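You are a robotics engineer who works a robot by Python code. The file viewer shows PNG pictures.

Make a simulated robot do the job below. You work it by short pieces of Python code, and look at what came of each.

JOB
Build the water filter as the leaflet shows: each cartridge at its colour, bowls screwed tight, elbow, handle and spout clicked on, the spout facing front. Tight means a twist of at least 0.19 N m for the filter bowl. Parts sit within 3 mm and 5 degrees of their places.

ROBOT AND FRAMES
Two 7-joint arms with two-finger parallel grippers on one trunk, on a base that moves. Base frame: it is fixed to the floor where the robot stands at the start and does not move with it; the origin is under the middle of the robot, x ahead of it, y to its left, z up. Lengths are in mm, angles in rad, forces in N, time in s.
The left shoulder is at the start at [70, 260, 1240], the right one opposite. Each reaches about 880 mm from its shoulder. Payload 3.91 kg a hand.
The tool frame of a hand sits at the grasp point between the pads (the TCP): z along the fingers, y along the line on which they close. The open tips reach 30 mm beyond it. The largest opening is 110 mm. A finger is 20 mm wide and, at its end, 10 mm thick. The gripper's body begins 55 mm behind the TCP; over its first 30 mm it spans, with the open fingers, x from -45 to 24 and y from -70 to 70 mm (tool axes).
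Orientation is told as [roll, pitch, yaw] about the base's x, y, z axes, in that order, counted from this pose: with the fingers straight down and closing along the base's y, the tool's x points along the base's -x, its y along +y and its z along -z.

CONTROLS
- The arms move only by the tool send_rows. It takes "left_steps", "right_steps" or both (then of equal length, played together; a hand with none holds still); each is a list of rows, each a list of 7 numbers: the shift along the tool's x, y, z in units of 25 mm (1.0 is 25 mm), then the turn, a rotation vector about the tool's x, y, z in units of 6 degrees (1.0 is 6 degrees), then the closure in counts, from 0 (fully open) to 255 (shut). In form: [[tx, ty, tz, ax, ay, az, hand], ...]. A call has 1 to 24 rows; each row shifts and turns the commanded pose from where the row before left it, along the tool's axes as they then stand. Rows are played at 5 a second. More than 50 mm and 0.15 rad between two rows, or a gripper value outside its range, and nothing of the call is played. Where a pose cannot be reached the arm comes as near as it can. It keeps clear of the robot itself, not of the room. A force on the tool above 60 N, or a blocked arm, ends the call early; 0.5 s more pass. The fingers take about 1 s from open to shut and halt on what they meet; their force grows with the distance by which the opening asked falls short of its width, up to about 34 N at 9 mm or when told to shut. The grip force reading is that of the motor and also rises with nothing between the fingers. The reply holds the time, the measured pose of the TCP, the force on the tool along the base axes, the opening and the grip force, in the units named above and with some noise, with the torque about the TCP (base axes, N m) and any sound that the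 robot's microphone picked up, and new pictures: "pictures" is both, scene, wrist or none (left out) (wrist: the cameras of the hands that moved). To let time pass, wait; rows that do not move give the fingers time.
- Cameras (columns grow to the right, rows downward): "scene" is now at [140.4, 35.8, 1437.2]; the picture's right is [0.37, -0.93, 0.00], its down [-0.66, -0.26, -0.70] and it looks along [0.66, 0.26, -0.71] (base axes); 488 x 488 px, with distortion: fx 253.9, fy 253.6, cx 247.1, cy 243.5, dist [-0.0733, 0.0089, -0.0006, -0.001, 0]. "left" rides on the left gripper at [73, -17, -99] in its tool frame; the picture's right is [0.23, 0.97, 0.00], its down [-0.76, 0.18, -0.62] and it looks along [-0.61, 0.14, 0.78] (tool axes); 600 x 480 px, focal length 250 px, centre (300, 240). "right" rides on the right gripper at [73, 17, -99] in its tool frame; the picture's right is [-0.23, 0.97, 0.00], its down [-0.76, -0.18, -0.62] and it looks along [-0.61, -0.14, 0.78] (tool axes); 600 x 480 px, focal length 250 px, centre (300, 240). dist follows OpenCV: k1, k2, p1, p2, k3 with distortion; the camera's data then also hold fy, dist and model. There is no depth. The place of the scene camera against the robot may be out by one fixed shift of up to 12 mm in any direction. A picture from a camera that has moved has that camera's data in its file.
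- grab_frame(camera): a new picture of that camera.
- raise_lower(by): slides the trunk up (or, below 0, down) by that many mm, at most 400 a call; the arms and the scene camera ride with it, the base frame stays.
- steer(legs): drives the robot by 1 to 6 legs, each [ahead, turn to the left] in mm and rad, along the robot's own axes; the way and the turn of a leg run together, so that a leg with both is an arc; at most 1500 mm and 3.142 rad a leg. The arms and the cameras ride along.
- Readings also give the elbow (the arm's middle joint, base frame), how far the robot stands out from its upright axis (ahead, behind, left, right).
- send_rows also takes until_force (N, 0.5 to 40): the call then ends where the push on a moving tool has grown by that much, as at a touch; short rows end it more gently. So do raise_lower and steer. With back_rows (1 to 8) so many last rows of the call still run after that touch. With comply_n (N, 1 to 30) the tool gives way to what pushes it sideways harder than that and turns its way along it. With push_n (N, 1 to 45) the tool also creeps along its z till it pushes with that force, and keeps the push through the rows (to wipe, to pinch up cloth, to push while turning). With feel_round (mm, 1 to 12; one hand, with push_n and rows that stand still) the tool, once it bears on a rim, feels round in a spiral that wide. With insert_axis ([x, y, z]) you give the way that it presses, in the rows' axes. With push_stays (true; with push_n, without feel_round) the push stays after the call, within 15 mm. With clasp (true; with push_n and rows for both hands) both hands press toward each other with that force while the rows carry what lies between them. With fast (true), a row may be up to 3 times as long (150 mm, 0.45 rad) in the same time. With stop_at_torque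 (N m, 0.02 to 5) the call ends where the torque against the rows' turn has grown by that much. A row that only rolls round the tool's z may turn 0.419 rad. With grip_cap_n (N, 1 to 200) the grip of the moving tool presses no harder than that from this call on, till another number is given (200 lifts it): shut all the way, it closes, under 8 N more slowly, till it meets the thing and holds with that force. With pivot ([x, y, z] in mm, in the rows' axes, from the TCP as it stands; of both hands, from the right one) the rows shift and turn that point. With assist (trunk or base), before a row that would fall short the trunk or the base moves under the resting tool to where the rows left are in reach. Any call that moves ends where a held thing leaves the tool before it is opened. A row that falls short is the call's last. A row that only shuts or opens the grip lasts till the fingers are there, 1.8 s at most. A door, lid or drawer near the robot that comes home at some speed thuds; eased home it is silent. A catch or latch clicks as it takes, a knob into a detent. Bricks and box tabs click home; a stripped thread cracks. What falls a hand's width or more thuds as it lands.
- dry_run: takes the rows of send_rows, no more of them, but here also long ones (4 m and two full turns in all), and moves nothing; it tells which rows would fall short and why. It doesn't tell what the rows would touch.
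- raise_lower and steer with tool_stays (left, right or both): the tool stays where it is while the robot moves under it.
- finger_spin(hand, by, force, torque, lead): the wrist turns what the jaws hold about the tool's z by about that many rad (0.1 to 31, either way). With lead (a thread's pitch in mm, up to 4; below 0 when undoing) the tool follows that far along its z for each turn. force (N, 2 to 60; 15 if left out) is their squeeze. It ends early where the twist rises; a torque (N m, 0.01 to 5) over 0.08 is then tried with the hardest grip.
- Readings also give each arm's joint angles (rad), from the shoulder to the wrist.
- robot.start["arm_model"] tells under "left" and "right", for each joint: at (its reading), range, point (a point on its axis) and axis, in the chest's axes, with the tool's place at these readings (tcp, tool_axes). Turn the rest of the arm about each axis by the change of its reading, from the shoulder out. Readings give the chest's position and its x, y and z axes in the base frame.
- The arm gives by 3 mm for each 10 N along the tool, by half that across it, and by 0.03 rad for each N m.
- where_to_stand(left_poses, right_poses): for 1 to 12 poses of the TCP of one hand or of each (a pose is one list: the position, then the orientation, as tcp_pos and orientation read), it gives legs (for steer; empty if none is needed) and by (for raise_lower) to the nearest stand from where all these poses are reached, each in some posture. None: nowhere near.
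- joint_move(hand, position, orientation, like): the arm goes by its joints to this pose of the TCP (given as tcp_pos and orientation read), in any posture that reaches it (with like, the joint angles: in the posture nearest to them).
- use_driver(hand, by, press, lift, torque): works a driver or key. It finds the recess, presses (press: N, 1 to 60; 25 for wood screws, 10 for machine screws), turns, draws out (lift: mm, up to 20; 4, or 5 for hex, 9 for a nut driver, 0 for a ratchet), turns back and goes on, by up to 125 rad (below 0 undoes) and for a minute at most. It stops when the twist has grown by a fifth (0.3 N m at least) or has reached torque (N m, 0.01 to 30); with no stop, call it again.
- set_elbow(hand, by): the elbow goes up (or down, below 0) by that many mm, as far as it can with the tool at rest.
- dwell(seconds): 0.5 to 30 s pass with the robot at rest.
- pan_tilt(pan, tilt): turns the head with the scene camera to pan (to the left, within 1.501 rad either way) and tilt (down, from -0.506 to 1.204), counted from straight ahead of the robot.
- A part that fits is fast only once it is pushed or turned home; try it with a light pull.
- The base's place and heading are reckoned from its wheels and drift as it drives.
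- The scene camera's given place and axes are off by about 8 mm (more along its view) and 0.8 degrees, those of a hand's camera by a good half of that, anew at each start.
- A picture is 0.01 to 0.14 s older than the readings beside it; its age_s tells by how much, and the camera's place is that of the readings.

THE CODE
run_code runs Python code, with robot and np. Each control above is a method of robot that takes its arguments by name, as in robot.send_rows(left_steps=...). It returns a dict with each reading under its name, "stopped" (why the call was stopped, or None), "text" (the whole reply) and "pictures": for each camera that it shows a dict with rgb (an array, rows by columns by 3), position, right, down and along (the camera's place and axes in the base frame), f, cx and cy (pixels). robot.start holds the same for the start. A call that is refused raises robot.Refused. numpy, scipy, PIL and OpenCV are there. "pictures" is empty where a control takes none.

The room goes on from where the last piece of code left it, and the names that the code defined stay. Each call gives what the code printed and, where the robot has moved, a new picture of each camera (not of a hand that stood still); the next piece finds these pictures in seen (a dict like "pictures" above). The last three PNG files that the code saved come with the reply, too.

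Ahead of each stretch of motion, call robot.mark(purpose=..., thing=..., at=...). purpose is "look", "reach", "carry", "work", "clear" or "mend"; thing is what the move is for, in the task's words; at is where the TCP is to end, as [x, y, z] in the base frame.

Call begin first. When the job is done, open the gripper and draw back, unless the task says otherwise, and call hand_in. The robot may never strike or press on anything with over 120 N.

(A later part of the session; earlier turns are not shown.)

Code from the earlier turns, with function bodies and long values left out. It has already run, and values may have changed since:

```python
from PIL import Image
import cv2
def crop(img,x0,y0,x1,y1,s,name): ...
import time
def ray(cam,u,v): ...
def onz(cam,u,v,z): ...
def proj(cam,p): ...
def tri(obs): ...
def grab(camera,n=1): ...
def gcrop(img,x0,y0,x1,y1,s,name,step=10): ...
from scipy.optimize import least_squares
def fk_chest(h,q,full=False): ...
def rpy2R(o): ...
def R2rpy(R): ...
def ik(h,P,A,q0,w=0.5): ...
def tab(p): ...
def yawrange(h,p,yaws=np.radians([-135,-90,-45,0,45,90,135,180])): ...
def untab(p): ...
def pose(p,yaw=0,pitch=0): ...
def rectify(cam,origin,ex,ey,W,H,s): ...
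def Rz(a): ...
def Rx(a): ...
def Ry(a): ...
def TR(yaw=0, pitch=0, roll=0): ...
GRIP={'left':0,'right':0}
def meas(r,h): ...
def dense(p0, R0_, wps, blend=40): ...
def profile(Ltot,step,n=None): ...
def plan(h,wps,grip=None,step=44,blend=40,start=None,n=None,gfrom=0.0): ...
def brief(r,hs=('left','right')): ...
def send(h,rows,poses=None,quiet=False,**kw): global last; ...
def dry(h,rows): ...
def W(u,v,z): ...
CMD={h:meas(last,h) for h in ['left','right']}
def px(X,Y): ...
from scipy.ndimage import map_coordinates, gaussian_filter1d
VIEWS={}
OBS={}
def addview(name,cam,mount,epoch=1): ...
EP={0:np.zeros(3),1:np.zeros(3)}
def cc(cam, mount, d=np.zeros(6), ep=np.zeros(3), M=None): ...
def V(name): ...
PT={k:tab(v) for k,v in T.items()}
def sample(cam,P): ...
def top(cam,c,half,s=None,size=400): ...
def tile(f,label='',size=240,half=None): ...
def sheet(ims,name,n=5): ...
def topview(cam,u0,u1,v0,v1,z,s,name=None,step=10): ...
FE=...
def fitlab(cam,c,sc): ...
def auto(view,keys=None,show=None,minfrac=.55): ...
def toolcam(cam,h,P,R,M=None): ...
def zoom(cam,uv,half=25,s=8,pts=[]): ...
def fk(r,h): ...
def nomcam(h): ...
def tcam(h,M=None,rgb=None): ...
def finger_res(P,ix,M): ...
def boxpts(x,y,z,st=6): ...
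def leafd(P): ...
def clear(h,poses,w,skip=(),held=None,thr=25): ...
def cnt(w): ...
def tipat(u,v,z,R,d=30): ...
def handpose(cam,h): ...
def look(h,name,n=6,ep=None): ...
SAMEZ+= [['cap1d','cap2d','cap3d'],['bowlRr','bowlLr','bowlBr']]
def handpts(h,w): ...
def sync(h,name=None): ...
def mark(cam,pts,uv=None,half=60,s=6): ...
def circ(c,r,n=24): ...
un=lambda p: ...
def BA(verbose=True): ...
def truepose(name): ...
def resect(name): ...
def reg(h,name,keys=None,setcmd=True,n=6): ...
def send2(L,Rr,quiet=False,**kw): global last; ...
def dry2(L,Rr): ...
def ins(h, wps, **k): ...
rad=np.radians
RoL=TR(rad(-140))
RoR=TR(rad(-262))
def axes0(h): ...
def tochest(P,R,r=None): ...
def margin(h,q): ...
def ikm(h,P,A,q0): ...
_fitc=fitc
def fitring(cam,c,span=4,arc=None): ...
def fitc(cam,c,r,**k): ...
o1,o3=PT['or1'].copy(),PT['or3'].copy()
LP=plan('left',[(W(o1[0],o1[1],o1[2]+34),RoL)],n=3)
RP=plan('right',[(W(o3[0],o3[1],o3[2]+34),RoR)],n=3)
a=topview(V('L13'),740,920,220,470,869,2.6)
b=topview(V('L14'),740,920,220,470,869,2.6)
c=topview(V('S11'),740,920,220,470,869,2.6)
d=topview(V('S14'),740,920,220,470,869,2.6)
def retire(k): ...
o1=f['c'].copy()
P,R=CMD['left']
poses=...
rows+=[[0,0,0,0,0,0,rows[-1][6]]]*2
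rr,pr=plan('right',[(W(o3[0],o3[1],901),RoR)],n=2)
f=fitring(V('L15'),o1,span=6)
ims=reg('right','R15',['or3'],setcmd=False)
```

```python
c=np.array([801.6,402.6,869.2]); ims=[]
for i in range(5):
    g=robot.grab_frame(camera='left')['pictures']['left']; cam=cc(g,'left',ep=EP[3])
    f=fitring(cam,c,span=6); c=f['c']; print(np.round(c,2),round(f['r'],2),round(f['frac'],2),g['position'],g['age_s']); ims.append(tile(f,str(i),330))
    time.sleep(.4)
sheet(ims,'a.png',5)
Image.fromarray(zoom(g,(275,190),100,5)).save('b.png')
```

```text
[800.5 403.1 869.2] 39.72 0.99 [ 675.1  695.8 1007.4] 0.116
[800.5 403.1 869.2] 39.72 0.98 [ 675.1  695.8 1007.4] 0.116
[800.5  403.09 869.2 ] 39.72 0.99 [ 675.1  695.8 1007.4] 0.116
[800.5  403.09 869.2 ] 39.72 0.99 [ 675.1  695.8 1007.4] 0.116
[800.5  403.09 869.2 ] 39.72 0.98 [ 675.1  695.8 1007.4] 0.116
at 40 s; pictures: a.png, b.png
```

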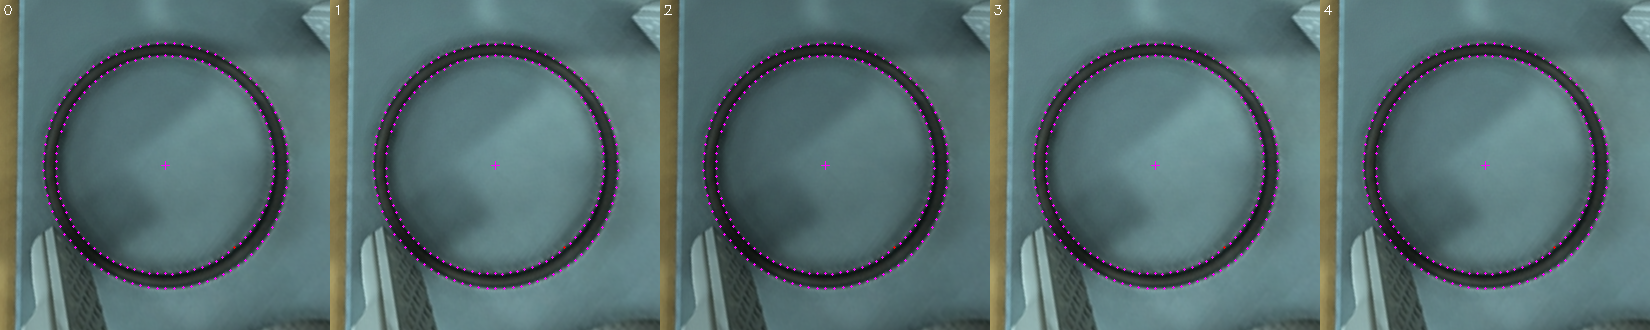

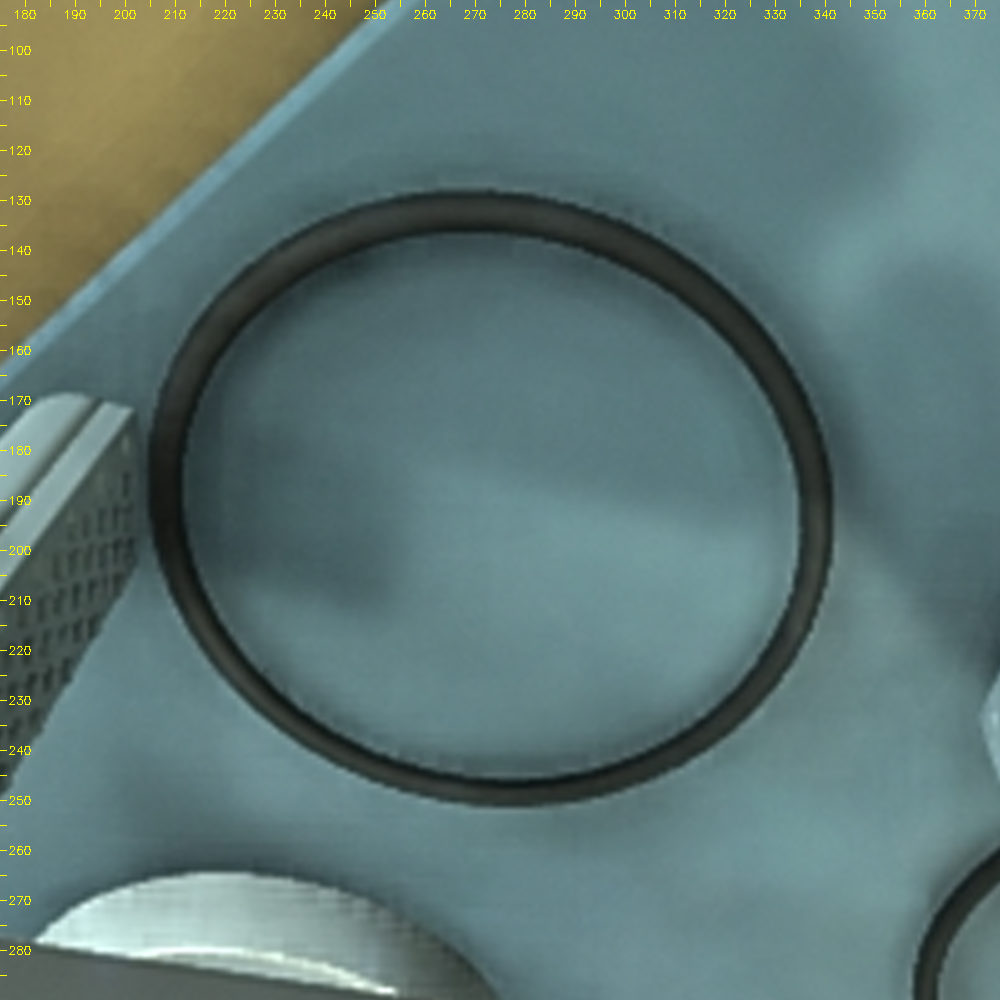

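```python
r=robot.dwell(seconds=0.5); last=r; brief(r)
for i in range(3):
    g=robot.grab_frame(camera='left')['pictures']['left']; cam=cc(g,'left',ep=EP[3])
    f=fitring(cam,c,span=8); c=f['c']; print(np.round(c,2),round(f['r'],2),round(f['frac'],2),g['position'],g['age_s'])
    t=tcam('left',rgb=g['rgb']); 
g=robot.grab_frame(camera='right')['pictures']['right']; f=fitring(cc(g,'right',ep=EP[3]),o3,span=8); print(np.round(f['c'],2),f['r'],g['position'],VIEWS['R15']['cam']['position'])
```

```text
t 40.7 stopped: None
left tab [811.  396.8 906.5] rpy [-0.005, 0.002, -2.135] F [0.2, 0.7, -0.3] M [0.02, 0.03, -0.01] w 104.0 g 0.1 q [1.676, 0.443, -2.204, 1.044, -1.094, 0.367, -0.271]
right tab [ 831.6 -344.   899.3] rpy [-0.001, 0.001, 2.021] F [-0.6, -0.4, 0.7] M [0.04, 0.02, 0.0] w 97.7 g 0.0 q [1.681, 0.555, -2.206, 1.131, -1.077, 0.319, 0.543]
[800.62 403.08 869.2 ] 39.71 0.97 [ 675.3  695.7 1007.4] 0.128
[800.62 403.07 869.2 ] 39.71 0.97 [ 675.3  695.7 1007.4] 0.128
[800.62 403.07 869.2 ] 39.71 0.97 [ 675.3  695.7 1007.4] 0.128
[ 831.4  -343.4   869.24] 39.16894039050559 [ 913.3 -146.   997.8] [ 913.2 -146.   997.8]
at 41 s; pictures: scene
```

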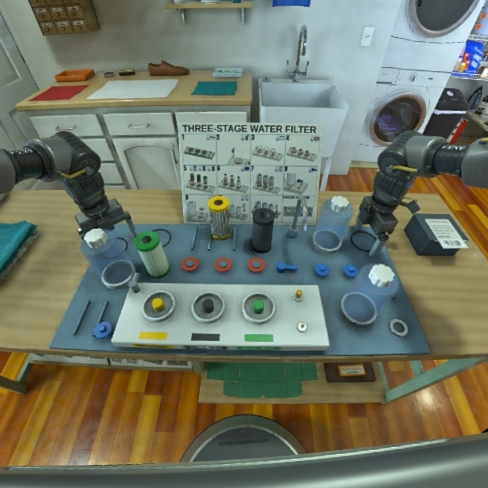

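```python
o1=np.array([800.55,403.1,869.2]); 
CMD['left']=(W(811.2,396.4,906.6),CMD['left'][1])
clear('left',[(W(o1[0],o1[1],897),RoL)],104)
robot.mark(purpose='mend',thing='O-ring',at=list(map(float,W(o1[0],o1[1],897.5))))
rows,poses=plan('left',[(W(o1[0],o1[1],906.6),RoL)],n=2)
r2,p2=plan('left',[(W(o1[0],o1[1],901.5),RoL)],n=2,start=poses[-1])
r=send('left',rows+r2,poses+p2)
look('left','L16'); f=fitring(V('L16'),o1,span=8); print(f['c'],f['r'],f['frac'],np.round(tab(truepose('L16')[0]),1))
```

```text
clear {'bowlL': (18.6, 'body', 0)}
t 41.7 stopped: None
left tab [799.7 403.7 901.5] rpy [-0.005, 0.001, -2.136] F [0.1, -0.1, 0.1] M [0.0, -0.04, -0.03] w 104.0 g 0.0 q [1.674, 0.483, -2.194, 1.105, -1.086, 0.328, -0.258]
  >> left joints allow a turn about the tool's z of: [2.967, -3.491]
  err [-0.9  0.6  0. ] [ 0.004  0.004 -0.003]
L16 cam-cmd [-1.5  0.8 -0.7] [ 3.1  1.6 -1.6] read-cmd [-0.9  0.6  0. ] fk-cmd [-0.1 -1.  -0.4]
[800.92730078 405.32949349 869.2       ] 39.04036239093493 0.9888888888888889 [800.2 403.3 900.7]
at 42 s; pictures: scene, left
```

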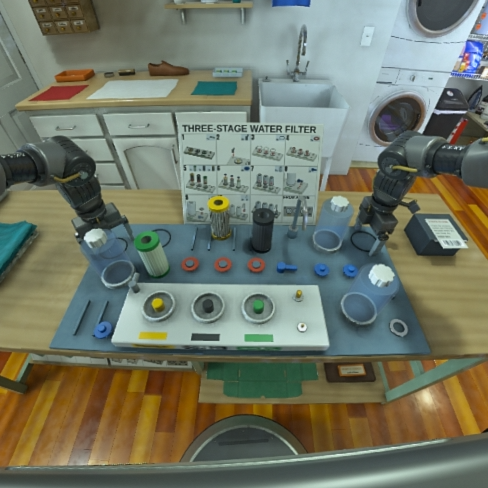

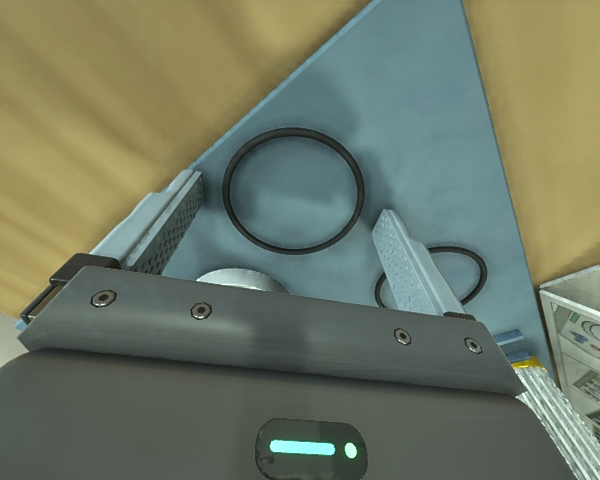

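```python
robot.mark(purpose='reach',thing='O-rings',at=list(map(float,W(o1[0],o1[1],897.5))))
gl,gr=GRIP['left'],GRIP['right']
r=send('left',[[0.7/25,-0.5/25,1/25,0,0,0,gl]]*2+[[0,0,1/25,0,0,0,gl]]*6,until_force=2.5)
r=send('right',[[0,0,1/25,0,0,0,gr]]*6,until_force=2.5)
def intool(h,cam_rgb=None,n=3):
    return tcam(h,rgb=grab(h,n)['rgb'] if cam_rgb is None else cam_rgb)
def toolfit(h,c,r,rtrue=None,cam=None,**k):
    # fit a level circle in the tool frame; with the true radius, also its depth
    cam=cam or intool(h); f=fitc(cam,np.array(c,float),r,**k)
    if f is None: return None
    o=cam['position']; f['p']=(o+(f['c']-o)*(rtrue/f['r']) if rtrue else f['c'])-PT['_o'+h]
    print(h,'tool',np.round(f['c'],2),'r %.2f frac %.2f'%(f['r'],f['frac']),'->',np.round(f['p'],2)); return f
for h in ['left','right']: toolfit(h,[0,0,28],39.4,39.35,mode='line',span=6)
```

```text
t 43.0 stopped: stopped in row 4 (left hand): the force on the tool changed by as much as was asked; the commanded pose now lies on the row's line, as far along as the tool got
left tab [801.  404.4 900.2] rpy [-0.003, -0.001, -2.136] F [0.5, -0.2, 1.0] M [-0.04, -0.03, -0.04] w 104.0 g 0.1 q [1.67, 0.483, -2.194, 1.1, -1.084, 0.33, -0.26]
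  >> left joints allow a turn about the tool's z of: [2.967, -3.491]
  >> stopped in row 4 (left hand): the force on the tool changed by as much as was asked; the commanded pose now lies on the row's line, as far along as the tool got
t 44.1 stopped: stopped in row 3 (right hand): the force on the tool changed by as much as was asked; the commanded pose now lies on the row's line, as far along as the tool got
right tab [ 831.9 -343.9  899.1] rpy [0.001, 0.001, 2.022] F [0.4, -0.3, 1.0] M [0.0, 0.0, -0.02] w 97.7 g 0.0 q [1.681, 0.553, -2.204, 1.129, -1.077, 0.321, 0.541]
  >> right joints allow a turn about the tool's z of: [2.618, -3.665]
  >> stopped in row 3 (right hand): the force on the tool changed by as much as was asked; the commanded pose now lies on the row's line, as far along as the tool got
left tool [ 2.35 -0.42 28.  ] r 38.60 frac 0.97 -> [ 0.86 -0.23 30.38]
right tool [ 0.75  1.12 28.  ] r 38.72 frac 0.98 -> [-0.67  0.72 30.3 ]
at 44 s; pictures: scene
```

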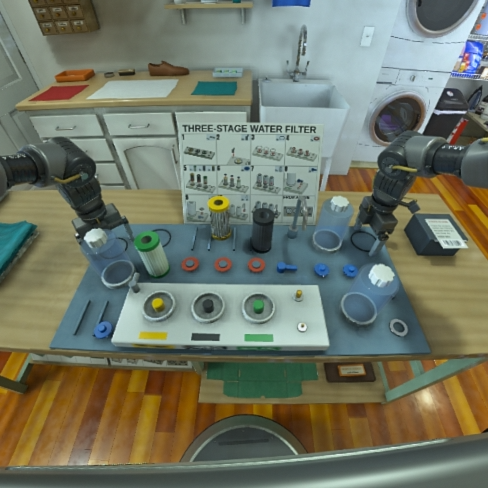

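```python
TIPZ=32.4
g=cnt(78)
r=robot.send_rows(left_steps=[[0,0,0,0,0,0,g]]*2,right_steps=[[0,0,0,0,0,0,g]]*2); last=r; brief(r); GRIP.update(left=g,right=g)
ims=[]
for h in ['left','right']: f=toolfit(h,[0,0,30],39.4,39.35,mode='line',span=6); ims.append(tile(f,h,500))
sheet(ims,'a.png',2)
```

```text
t 45.1 stopped: None
left tab [801.2 404.3 900.2] rpy [-0.003, -0.001, -2.136] F [0.3, -0.7, 1.2] M [-0.02, -0.03, 0.03] w 81.4 g 11.8 q [1.67, 0.483, -2.194, 1.1, -1.084, 0.33, -0.262]
right tab [ 831.3 -343.   899.4] rpy [0.0, 0.002, 2.021] F [-0.7, 0.9, 1.0] M [0.04, -0.02, 0.02] w 81.3 g 12.6 q [1.681, 0.555, -2.204, 1.127, -1.077, 0.321, 0.539]
  >> left joints allow a turn about the tool's z of: [2.967, -3.491]
  >> right joints allow a turn about the tool's z of: [2.618, -3.665]
left tool [ 0.71  0.12 30.  ] r 39.41 frac 0.92 -> [ 0.73  0.03 29.75]
right tool [-1.69 -0.3  30.  ] r 39.55 frac 0.91 -> [-1.45 -0.29 29.57]
at 45 s; pictures: scene, right, left, a.png
```

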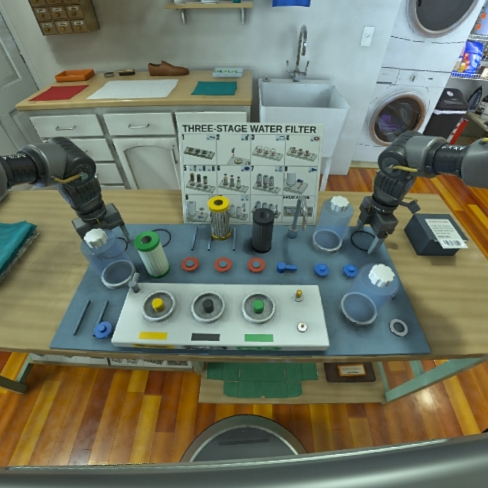

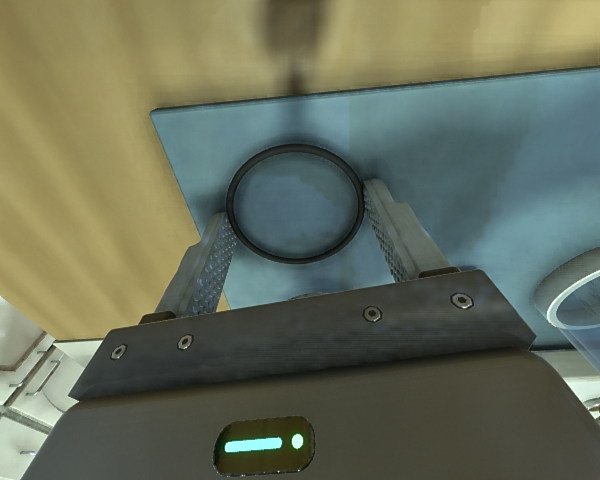

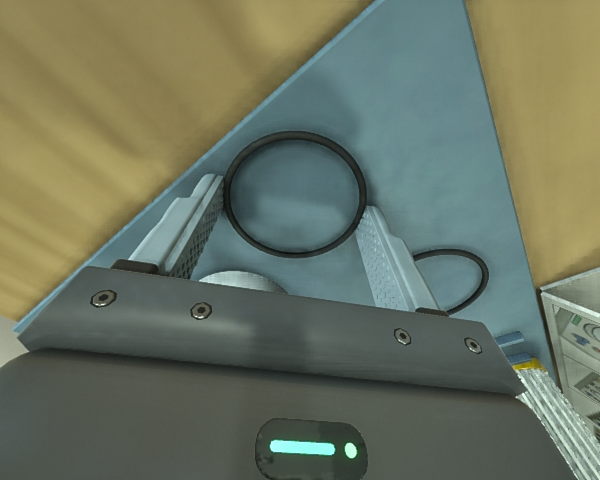

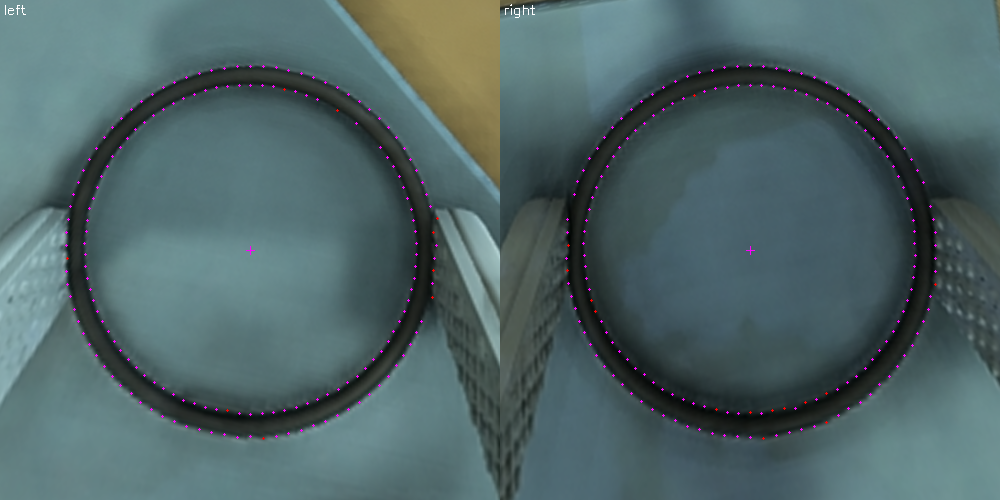

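```python
retire('or3')
CMD['left']=(W(801,404.3,900.2),RoL); CMD['right']=(W(831.5,-343.4,899.3),RoR)
ys,ks,gs=PT['ysock'].copy(),PT['ksock'].copy(),PT['gsock'].copy()
RpL=TR(rad(-140)); RpR=TR(rad(-225))
ringpts=circ([0,0,30],42,24)
LP=plan('left',[(W(801,404,1085),RoL),(W(ys[0]+10,ys[1]+10,1085),RpL),(W(ys[0],ys[1],962),RpL)],step=42,blend=45)
RP=plan('right',[(W(831.5,-343.4,1085),RoR),(W(gs[0]+10,gs[1]-15,1085),RpR),(W(gs[0],gs[1],962),RpR)],step=42,blend=45)
dry2(LP,RP); clear('left',LP[1],81,held=ringpts); clear('right',RP[1],81,held=ringpts)
def tail(P,n=1): return (P[0]+[[0,0,0,0,0,0,P[0][-1][6]]]*n,P[1])
```

```text
dry2 18 every row is in reach
clear {'bowlL': (19.7, 'body', 0.5)}
clear {}
at 45 s; pictures: scene
```

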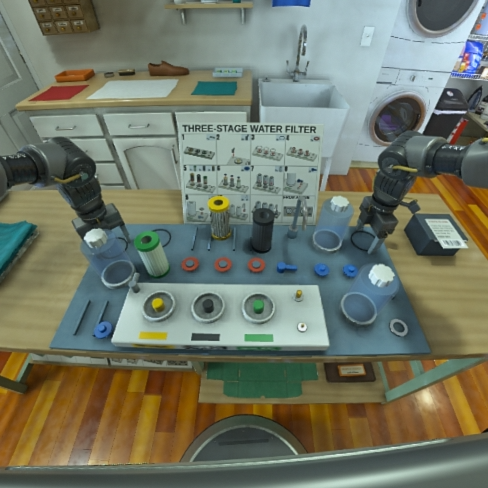

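```python
def profile(Ltot,step,n=None):
    def wts(n):
        w=np.ones(n)
        if n>=7: w[:2]=[.35,.75]; w[-3:]=[.7,.38,.12]
        elif n>=4: w[0]=.55; w[-2:]=[.65,.22]
        elif n==3: w[:]=[.8,1,.35]
        return w
    if n is None:
        n=1 if Ltot<8 else 2 if Ltot<16 else 3
        while Ltot/wts(n).sum()>step: n+=1
    w=wts(n); return np.cumsum(w)/w.sum()*Ltot
LP=plan('left',[(W(801,404,1085),RoL),(W(ys[0]+10,ys[1]+10,1085),RpL),(W(ys[0],ys[1],962),RpL)],step=42,blend=45)
RP=plan('right',[(W(831.5,-343.4,1085),RoR),(W(gs[0]+10,gs[1]-15,1085),RpR),(W(gs[0],gs[1],962),RpR)],step=44,blend=45)
robot.mark(purpose='carry',thing='O-rings',at=list(map(float,W(ys[0],ys[1],935))))
r=send2(LP,RP)
ims=reg('left','L17',['ysock','ksock','ylab','klab','cap1d'],setcmd=False)+reg('right','R17',['gsock','ksock','glab','klab'],setcmd=False)
HF={}
for h,v in [('left','L17'),('right','R17')]:
    HF[h]=toolfit(h,[0,0,30],39.4,39.35,cam=intool(h,VIEWS[v]['cam']['rgb']),mode='line',span=6); ims.append(tile(HF[h],h,200))
sheet(ims,'a.png',8)
```

```text
t 49.4 stopped: None
left tab [593.4 209.7 961.6] rpy [-0.003, -0.001, -2.136] F [-0.3, 0.2, 0.0] M [0.01, -0.01, -0.01] w 81.4 g 11.1 q [1.848, 0.415, -2.032, 2.204, -1.147, 0.009, 0.799]
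right tab [591.  -14.1 961. ] rpy [0.002, -0.001, 2.665] F [-0.7, 0.3, 0.1] M [-0.02, 0.02, 0.02] w 81.3 g 13.6 q [1.847, 0.066, -1.979, 2.063, -1.103, 0.066, 1.229]
  >> left joints allow a turn about the tool's z of: [3.84, -2.094]
  >> right joints allow a turn about the tool's z of: [1.745, -4.189]
  err left [-1.  -0.5 -0.4]
  err right [-1.  -0.1 -1. ]
L17 cam-cmd [-1.3 -0.8 -1. ] [ 1.8 -0.4 -2.1] read-cmd [-1.  -0.5 -0.4] fk-cmd [-0.8 -1.7 -0.7]
L17 {'ysock': [-0.44, -0.55, 32.25, 0.69], 'cap1d': [0.01, -0.77, 20.19, 0.61]}
L17 resect 2 [0.1 0.6 0.2] [0.3 0.2 0.2] res 0.4
 true [594.5 209.6 961.1] vs plan [ 0.  -0.6 -0.9] [ 2.1 -0.4 -2.9]
R17 cam-cmd [-0.8 -0.2 -0.9] [ 1.8  2.1 -0.8] read-cmd [-1.  -0.1 -1. ] fk-cmd [-0.3 -1.1 -0.2]
R17 {'gsock': [-0.51, 0.59, 32.39, 0.74]}
R17 resect 1 [ 0.5 -0.3 -0.2] [-0.1 -0.2 -0. ] res 0.2
 true [592.3 -15.1 961.1] vs plan [ 0.3 -1.1 -0.9] [ 1.7  2.  -1.8]
left tool [ 0.71  0.1  30.  ] r 39.42 frac 0.94 -> [7.400e-01 1.000e-02 2.973e+01]
right tool [-1.71 -0.3  30.  ] r 39.58 frac 0.92 -> [-1.43 -0.28 29.49]
at 49 s; pictures: scene, right, left, a.png
```

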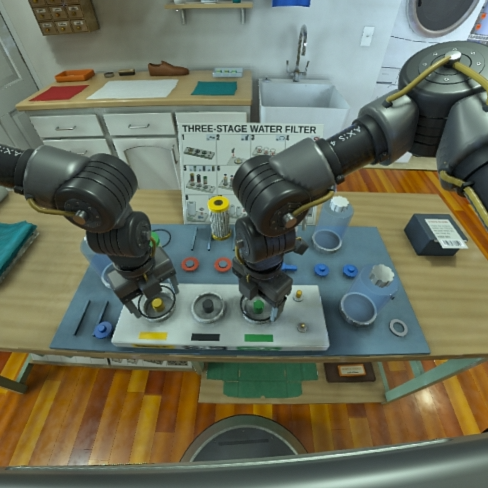

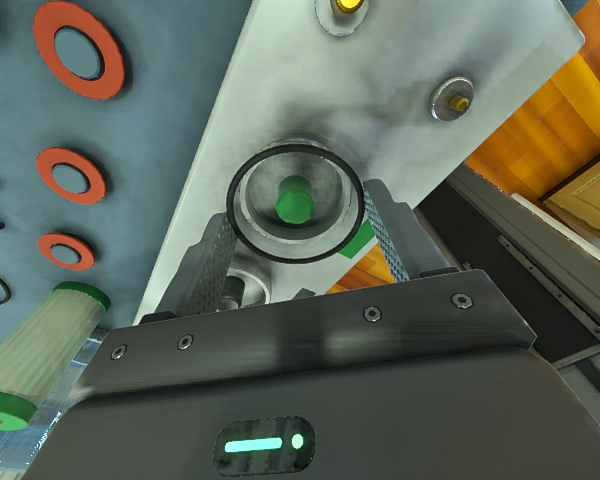

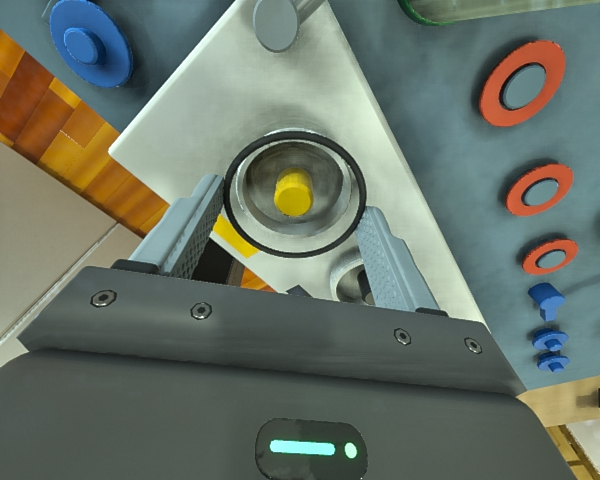

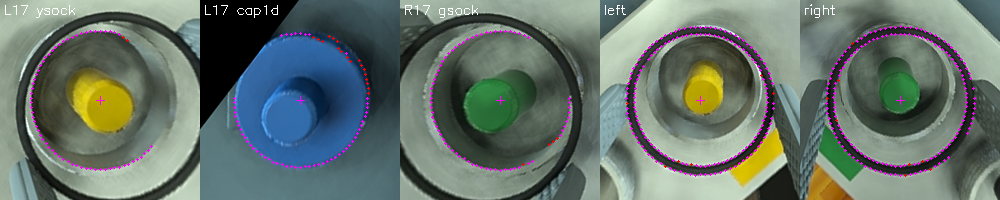

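```python
def goal(h,view,held,target,R=None):
    # commanded pose that puts the held point on the target, allowing for the offset seen in this view
    Pt,Rt=truepose(view); Pc,Rc=CMD[h]; R=Rc if R is None else R
    Ra=R@Rc.T@Rt
    return W(*target)-Ra@held-(Pt-Pc),R
def lower(h,view,held,xy,z1,z2,n2=4,gain=1.0):
    a=goal(h,view,held,(*xy,z1)); b=goal(h,view,held,(*xy,z2))
    r1,p1=plan(h,[a],n=2); r2,p2=plan(h,[b],n=n2,start=p1[-1]); return r1+r2,p1+p2
LP=lower('left','L17',HF['left']['p'],ys[:2],922,906.2); RP=lower('right','R17',HF['right']['p'],gs[:2],922,906.2)
r=send2(LP,RP,until_force=3.5)
ims=reg('left','L18',['ysock'],setcmd=False)+reg('right','R18',['gsock'],setcmd=False)
for h,v in [('left','L18'),('right','R18')]:
    f=toolfit(h,[0,0,30],39.4,39.35,cam=intool(h,VIEWS[v]['cam']['rgb']),mode='line',span=6)
sheet([zoom(VIEWS[v]['cam'],(295,200),90,4) for v in ['L18','R18']],'a.png',2)
```

```text
t 50.9 stopped: stopped in row 5 (left hand): the force on the tool changed by as much as was asked; the commanded pose now lies on the row's line, as far along as the tool got
left tab [592.3 209.8 946.4] rpy [-0.003, -0.001, -2.136] F [0.5, -0.3, 0.4] M [0.0, 0.0, 0.0] w 81.3 g 11.1 q [1.812, 0.415, -2.042, 2.189, -1.143, -0.026, 0.784]
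right tab [591.4 -14.5 945.1] rpy [0.002, -0.001, 2.665] F [-0.1, 0.5, 0.4] M [-0.03, -0.01, 0.0] w 81.3 g 12.8 q [1.812, 0.059, -1.997, 2.042, -1.1, 0.035, 1.213]
  >> left joints allow a turn about the tool's z of: [3.665, -2.094]
  >> right joints allow a turn about the tool's z of: [1.745, -4.189]
  >> stopped in row 5 (left hand): the force on the tool changed by as much as was asked; the commanded pose now lies on the row's line, as far along as the tool got
  err left [-1.5 -0.4  9.6]
  err right [-1.2 -0.4  8.5]
L18 cam-cmd [0.1 0.8 0.5] [-1.1 -1.   1.5] read-cmd [0. 0. 0.] fk-cmd [ 1.4 -0.5  0.5]
L18 {'ysock': [-1.47, -0.64, 32.42, 0.57]}
L18 resect 1 [ 0.9  0.6 -0.3] [ 0.3 -0.3  0.1] res 0.5
 true [594.5 210.6 946.5] vs plan [2.1 0.8 0.1] [-0.9 -1.3  0.7]
R18 cam-cmd [2.4 0.2 1.9] [ 2.1 -2.6 -1.8] read-cmd [0. 0. 0.] fk-cmd [ 1.6 -0.1  1.3]
R18 {'gsock': [0.86, 0.6, 32.65, 0.93]}
R18 resect 1 [-0.6 -0.8 -0. ] [-0.2  0.2  0.2] res 0.2
 true [593.6 -15.4 947.2] vs plan [ 2.2 -0.9  2.1] [ 1.9 -2.4 -2.6]
left tool [ 1.17 -0.77 30.  ] r 39.09 frac 0.32 -> [ 0.6  -0.75 30.79]
right tool [-2.16 -0.12 30.  ] r 39.05 frac 0.86 -> [-2.93 -0.36 31.21]
at 51 s; pictures: scene, right, left, a.png
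```

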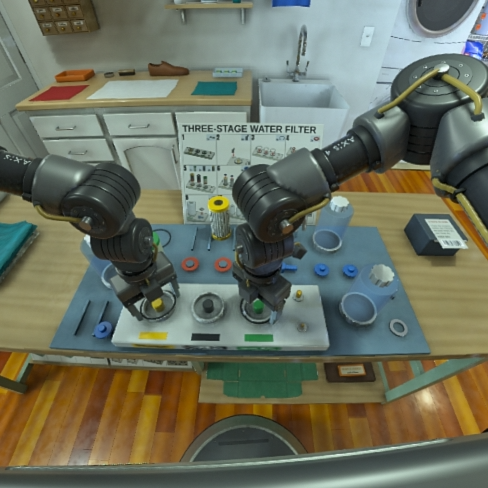

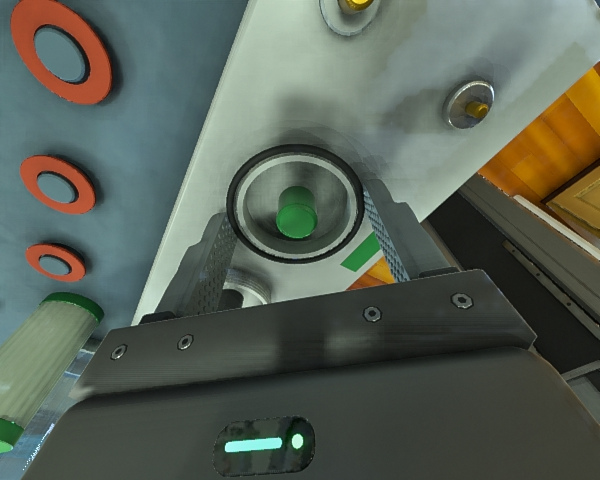

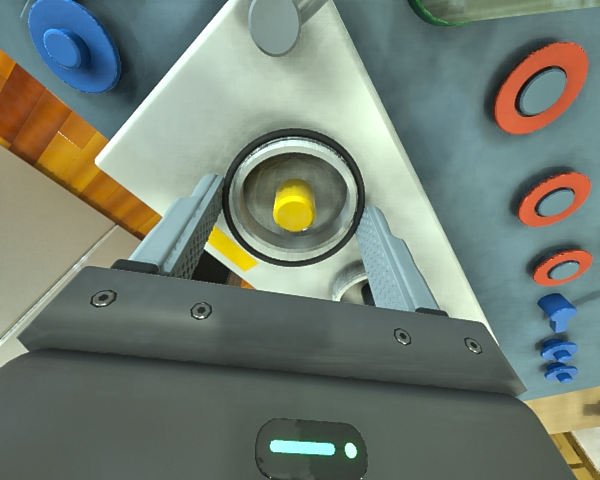

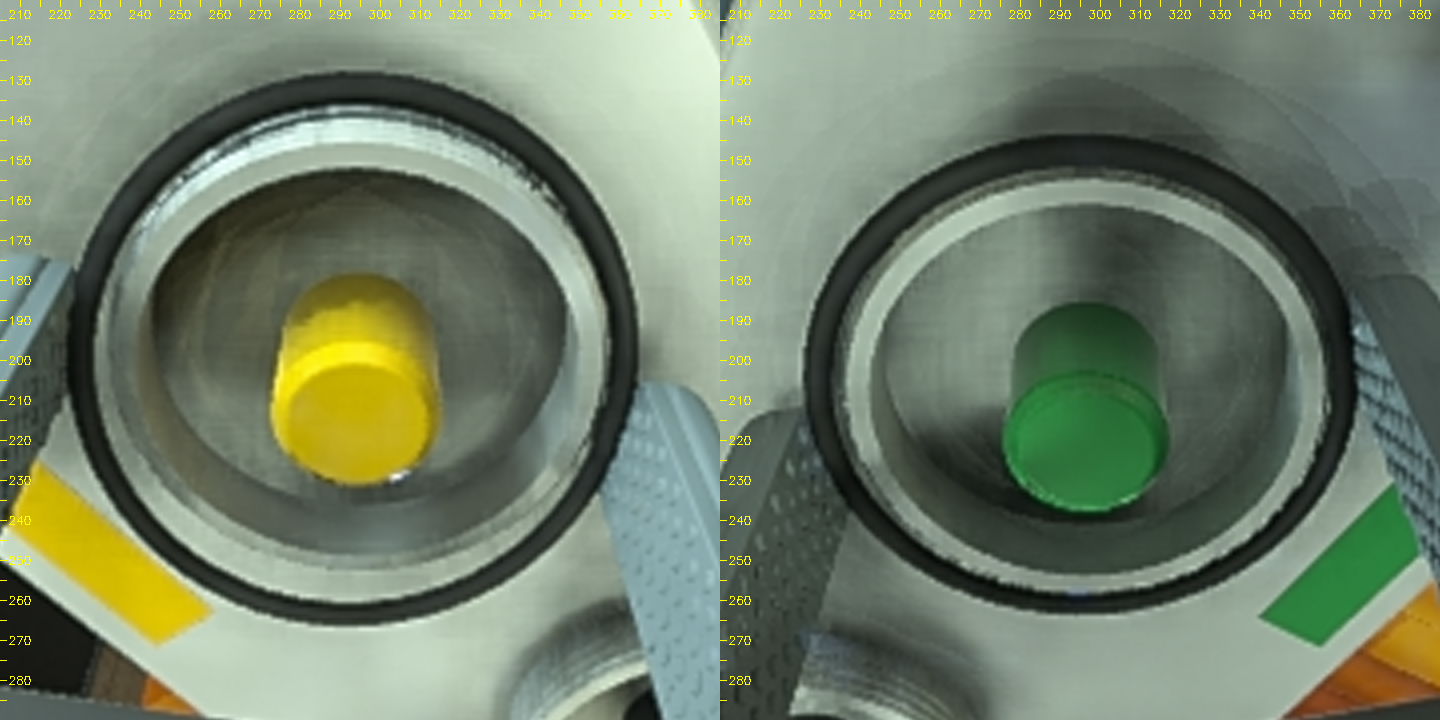

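```python
def edgepts(cam,c,r,span,sc,mode,arc=None):
    f=_fitc(cam,np.array(c,float),r,span=span,sc=sc,mode=mode,arc=arc,it=1)
    return proj(cam,np.c_[f['Q'],np.full(len(f['Q']),c[2])])
def ringpose(cam,x0,Rm=39.35,rs=2.1,span=4):
    # torus pose (x,y,z,pitch,roll) from its dark band, searched along image normals
    x=np.array(x0,float); an=np.linspace(0,2*np.pi,72,endpoint=False); im=cam['rgb'].astype(float).mean(-1)
    pts=lambda x: x[:3]+np.stack([Rm*np.cos(an),Rm*np.sin(an),0*an],-1)@(Ry(x[3])@Rx(x[4])).T
    for it,sp in enumerate([14,8,7]):
        uv=proj(cam,pts(x)); t=np.roll(uv,-1,0)-np.roll(uv,1,0); n=np.c_[t[:,1],-t[:,0]]; n/=np.linalg.norm(n,axis=1,keepdims=True)
        s=np.arange(-sp,sp,.2); S=uv[:,None]+n[:,None]*s[None,:,None]
        a=map_coordinates(im,[S[...,1],S[...,0]],order=1); thr=np.percentile(a.min(1),50)+28
        w=(a<thr).astype(float); wd=w.sum(1)*.2; ok=(wd>2.5)&(wd<11)&(w[:,0]==0)&(w[:,-1]==0)
        m=uv+n*((w*s).sum(1)/np.maximum(w.sum(1),1))[:,None]
        f=lambda y: (((proj(cam,pts(y))-m)*n).sum(1))[ok]
        sol=least_squares(f,x,loss='cauchy',f_scale=.4); x=sol.x
    return x,ok.sum(),np.median(np.abs(sol.fun))
for h,vs in [('left',['L17','L18']),('right',['R17','R18'])]:
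    for v in vs:
        cam=intool(h,VIEWS[v]['cam']['rgb']); x,n,e=ringpose(cam,[0,0,30,0,0]); print(v,'ring',np.round(x[:3],2),np.round(np.degrees(x[3:]),1),n,round(e,2))
        P,R=truepose(v); s=R.T@(W(*(ys if h=='left' else gs))-P); print('   neck by map',np.round(s,2))
        f=fitc(cam,s,32.3,span=2,sc='lum',mode='out'); print('   inner',np.round(f['c'],2),round(f['r'],2),f['frac'])
        f=fitc(cam,s-[0,0,7.8-.8],11.3,span=2,sc='yellow' if h=='left' else 'green',arc=[(95,265)]); print('   peg',np.round(f['c'],2),round(f['r'],2),f['frac'])
ims=[]
for h,v in [('left','L18'),('right','R18')]:
    P,R=truepose(v); s=R.T@(W(*(ys if h=='left' else gs))-P); cam=intool(h,VIEWS[v]['cam']['rgb'])
    im,sc=top(cam,s,48,size=720)
    for rr in (32.3,37.2): cv2.circle(im,(360,360),int(round(rr*sc)),(255,0,255),1)
    ims.append(im)
sheet(ims,'a.png',2)
```

```text
L17 ring [ 0.87  0.06 29.49] [0.7 0.2] 68 0.13
   neck by map [ 0.27 -0.37 44.17]
   inner [ 0.25 -0.37 44.17] 32.31 0.6888888888888889
   peg [ 0.18 -0.67 37.17] 11.6 1.0
L18 ring [ 0.68  0.1  29.17] [-12.6   1.6] 71 0.13
   neck by map [-0.3   0.41 29.6 ]
   inner [-0.44  0.41 29.6 ] 32.3 0.6
   peg [-0.87  0.09 22.6 ] 11.62 0.9824561403508771
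R17 ring [-1.19 -0.05 29.11] [0.2 0.3] 69 0.12
   neck by map [-0.9  -0.62 44.19]
   inner [-0.9  -0.54 44.19] 32.37 0.7333333333333333
   peg [-1.67 -0.92 37.19] 11.91 0.9473684210526315
R18 ring [-1.58 -0.12 29.95] [-0.2  0.6] 72 0.11
   neck by map [-2.11  0.17 30.26]
   inner [-2.07  0.22 30.26] 32.72 0.9444444444444444
   peg [-3.56 -0.37 23.26] 11.8 0.7719298245614035
at 51 s; pictures: a.png
```

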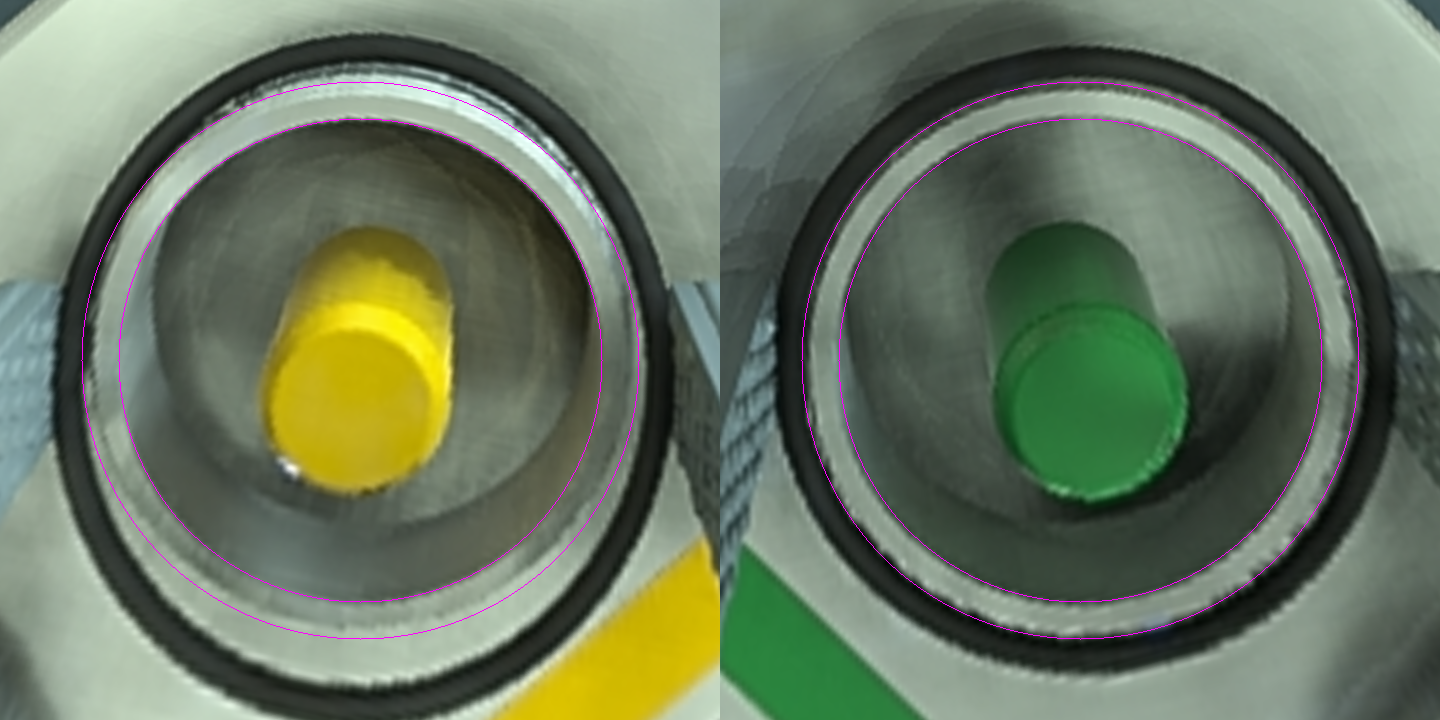

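```python
gl,gr=GRIP['left'],GRIP['right']
L=[[-1.2/25,0.3/25,0,0,0,0,gl]]+[[0,0,1.5/25,0,0,0,gl]]*6
Rr=[[-0.5/25,0.3/25,0,0,0,0,gr]]+[[0,0,1.6/25,0,0,0,gr]]*6
r=robot.send_rows(left_steps=L,right_steps=Rr,until_force=4); last=r; brief(r)
for h in ['left','right']: CMD[h]=meas(r,h)
def ringcheck(h,x0=[0,0,30,0,0]):
    cam=intool(h); x,n,e=ringpose(cam,x0); print(h,'ring',np.round(x[:3],2),np.round(np.degrees(x[3:]),1),n,round(e,2)); return cam,x
cl,_=ringcheck('left',[0.7,0,29.2,-.1,0]); cr,_=ringcheck('right')
sheet([zoom(c,(295,200),90,4) for c in [cl,cr]],'a.png',2)
```

```text
t 53.0 stopped: stopped in row 7 (left hand): the force on the tool changed by as much as was asked; the commanded pose now lies on the row's line, as far along as the tool got
left tab [593.3 210.6 940.8] rpy [0.0, 0.007, -2.136] F [-0.2, 0.5, -0.6] M [-0.02, 0.0, 0.0] w 81.3 g 11.7 q [1.798, 0.41, -2.044, 2.19, -1.145, -0.047, 0.791]
right tab [590.8 -12.5 937.2] rpy [0.002, -0.001, 2.666] F [0.3, -0.2, -0.2] M [-0.01, -0.01, 0.0] w 81.3 g 13.6 q [1.792, 0.056, -2.005, 2.039, -1.098, 0.016, 1.21]
  >> left joints allow a turn about the tool's z of: [3.665, -2.094]
  >> right joints allow a turn about the tool's z of: [1.745, -4.189]
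  >> stopped in row 7 (left hand): the force on the tool changed by as much as was asked; the commanded pose now lies on the row's line, as far along as the tool got
left ring [ 1.03  0.31 27.95] [-7.8  1.5] 68 0.26
right ring [-1.13 -0.19 26.69] [-1.8  2.6] 41 0.11
at 53 s; pictures: scene, right, left, a.png
```

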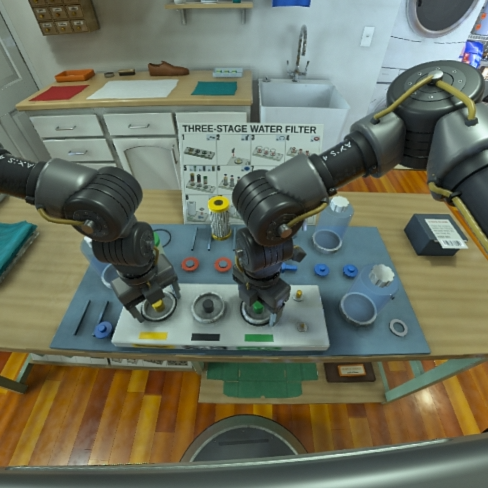

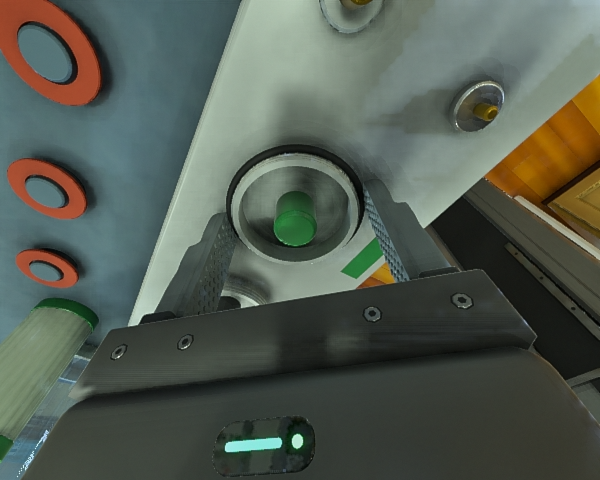

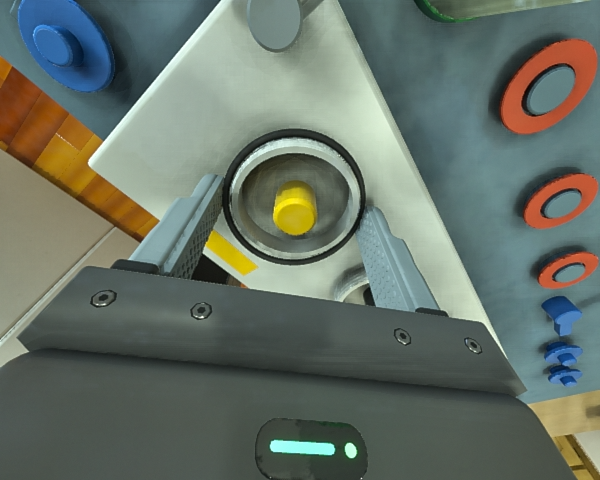

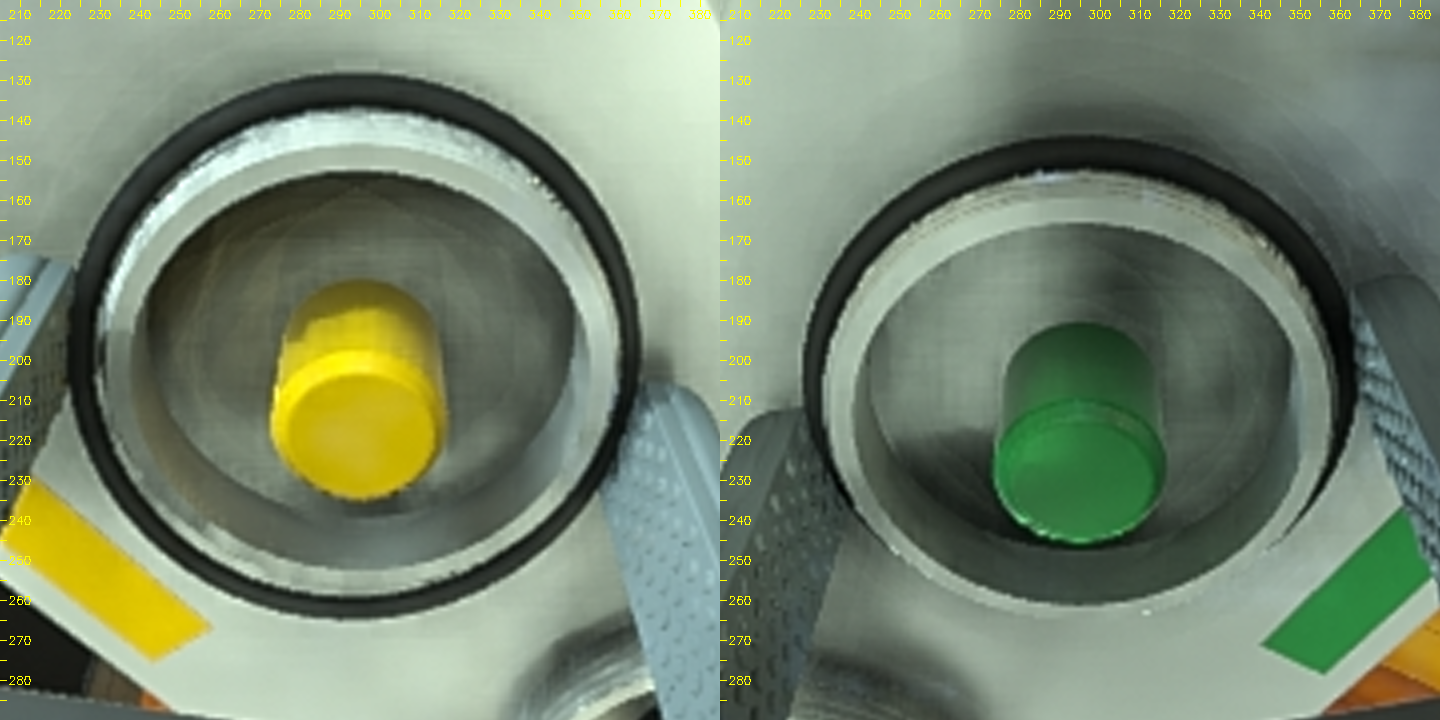

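```python
f=toolfit('left',[-0.5,0.3,24.3],32.3,32.3,cam=cl,span=2,sc='lum',mode='out',arc=[(-80,80)])
f2=toolfit('left',[-0.5,0.3,17.3],11.6,None,cam=cl,span=2,sc='yellow',arc=[(95,265)])
look('left','L19'); print(np.round(tab(truepose('L19')[0]),1))
Image.fromarray(top(cl,[0,0,24.3],48,size=900)[0]).save('a.png')
for v in ['L17','L18']:
    cam=intool('left',VIEWS[v]['cam']['rgb']); z=dict(L17=37.2,L18=22.6)[v]
    toolfit('left',[-0.5,0.3,z],11.6,None,cam=cam,span=2,sc='yellow',arc=[(95,265)])
```

```text
left tool [ 1.23  0.54 24.3 ] r 32.23 frac 0.91 -> [ 0.98  0.5  24.51]
left tool [ 0.5   0.29 17.3 ] r 11.46 frac 0.91 -> [ 0.41  0.22 17.25]
L19 cam-cmd [-1.6 -2.2  0.5] [-2.4 -0.6 -0.8] read-cmd [0. 0. 0.] fk-cmd [-0.6 -2.1  0.7]
[592.6 208.1 941.3]
left tool [ 0.16 -0.67 37.2 ] r 11.60 frac 1.00 -> [ 0.06 -0.74 37.15]
left tool [-0.87  0.09 22.6 ] r 11.62 frac 0.98 -> [-9.700e-01  2.000e-02  2.255e+01]
at 53 s; pictures: a.png
```

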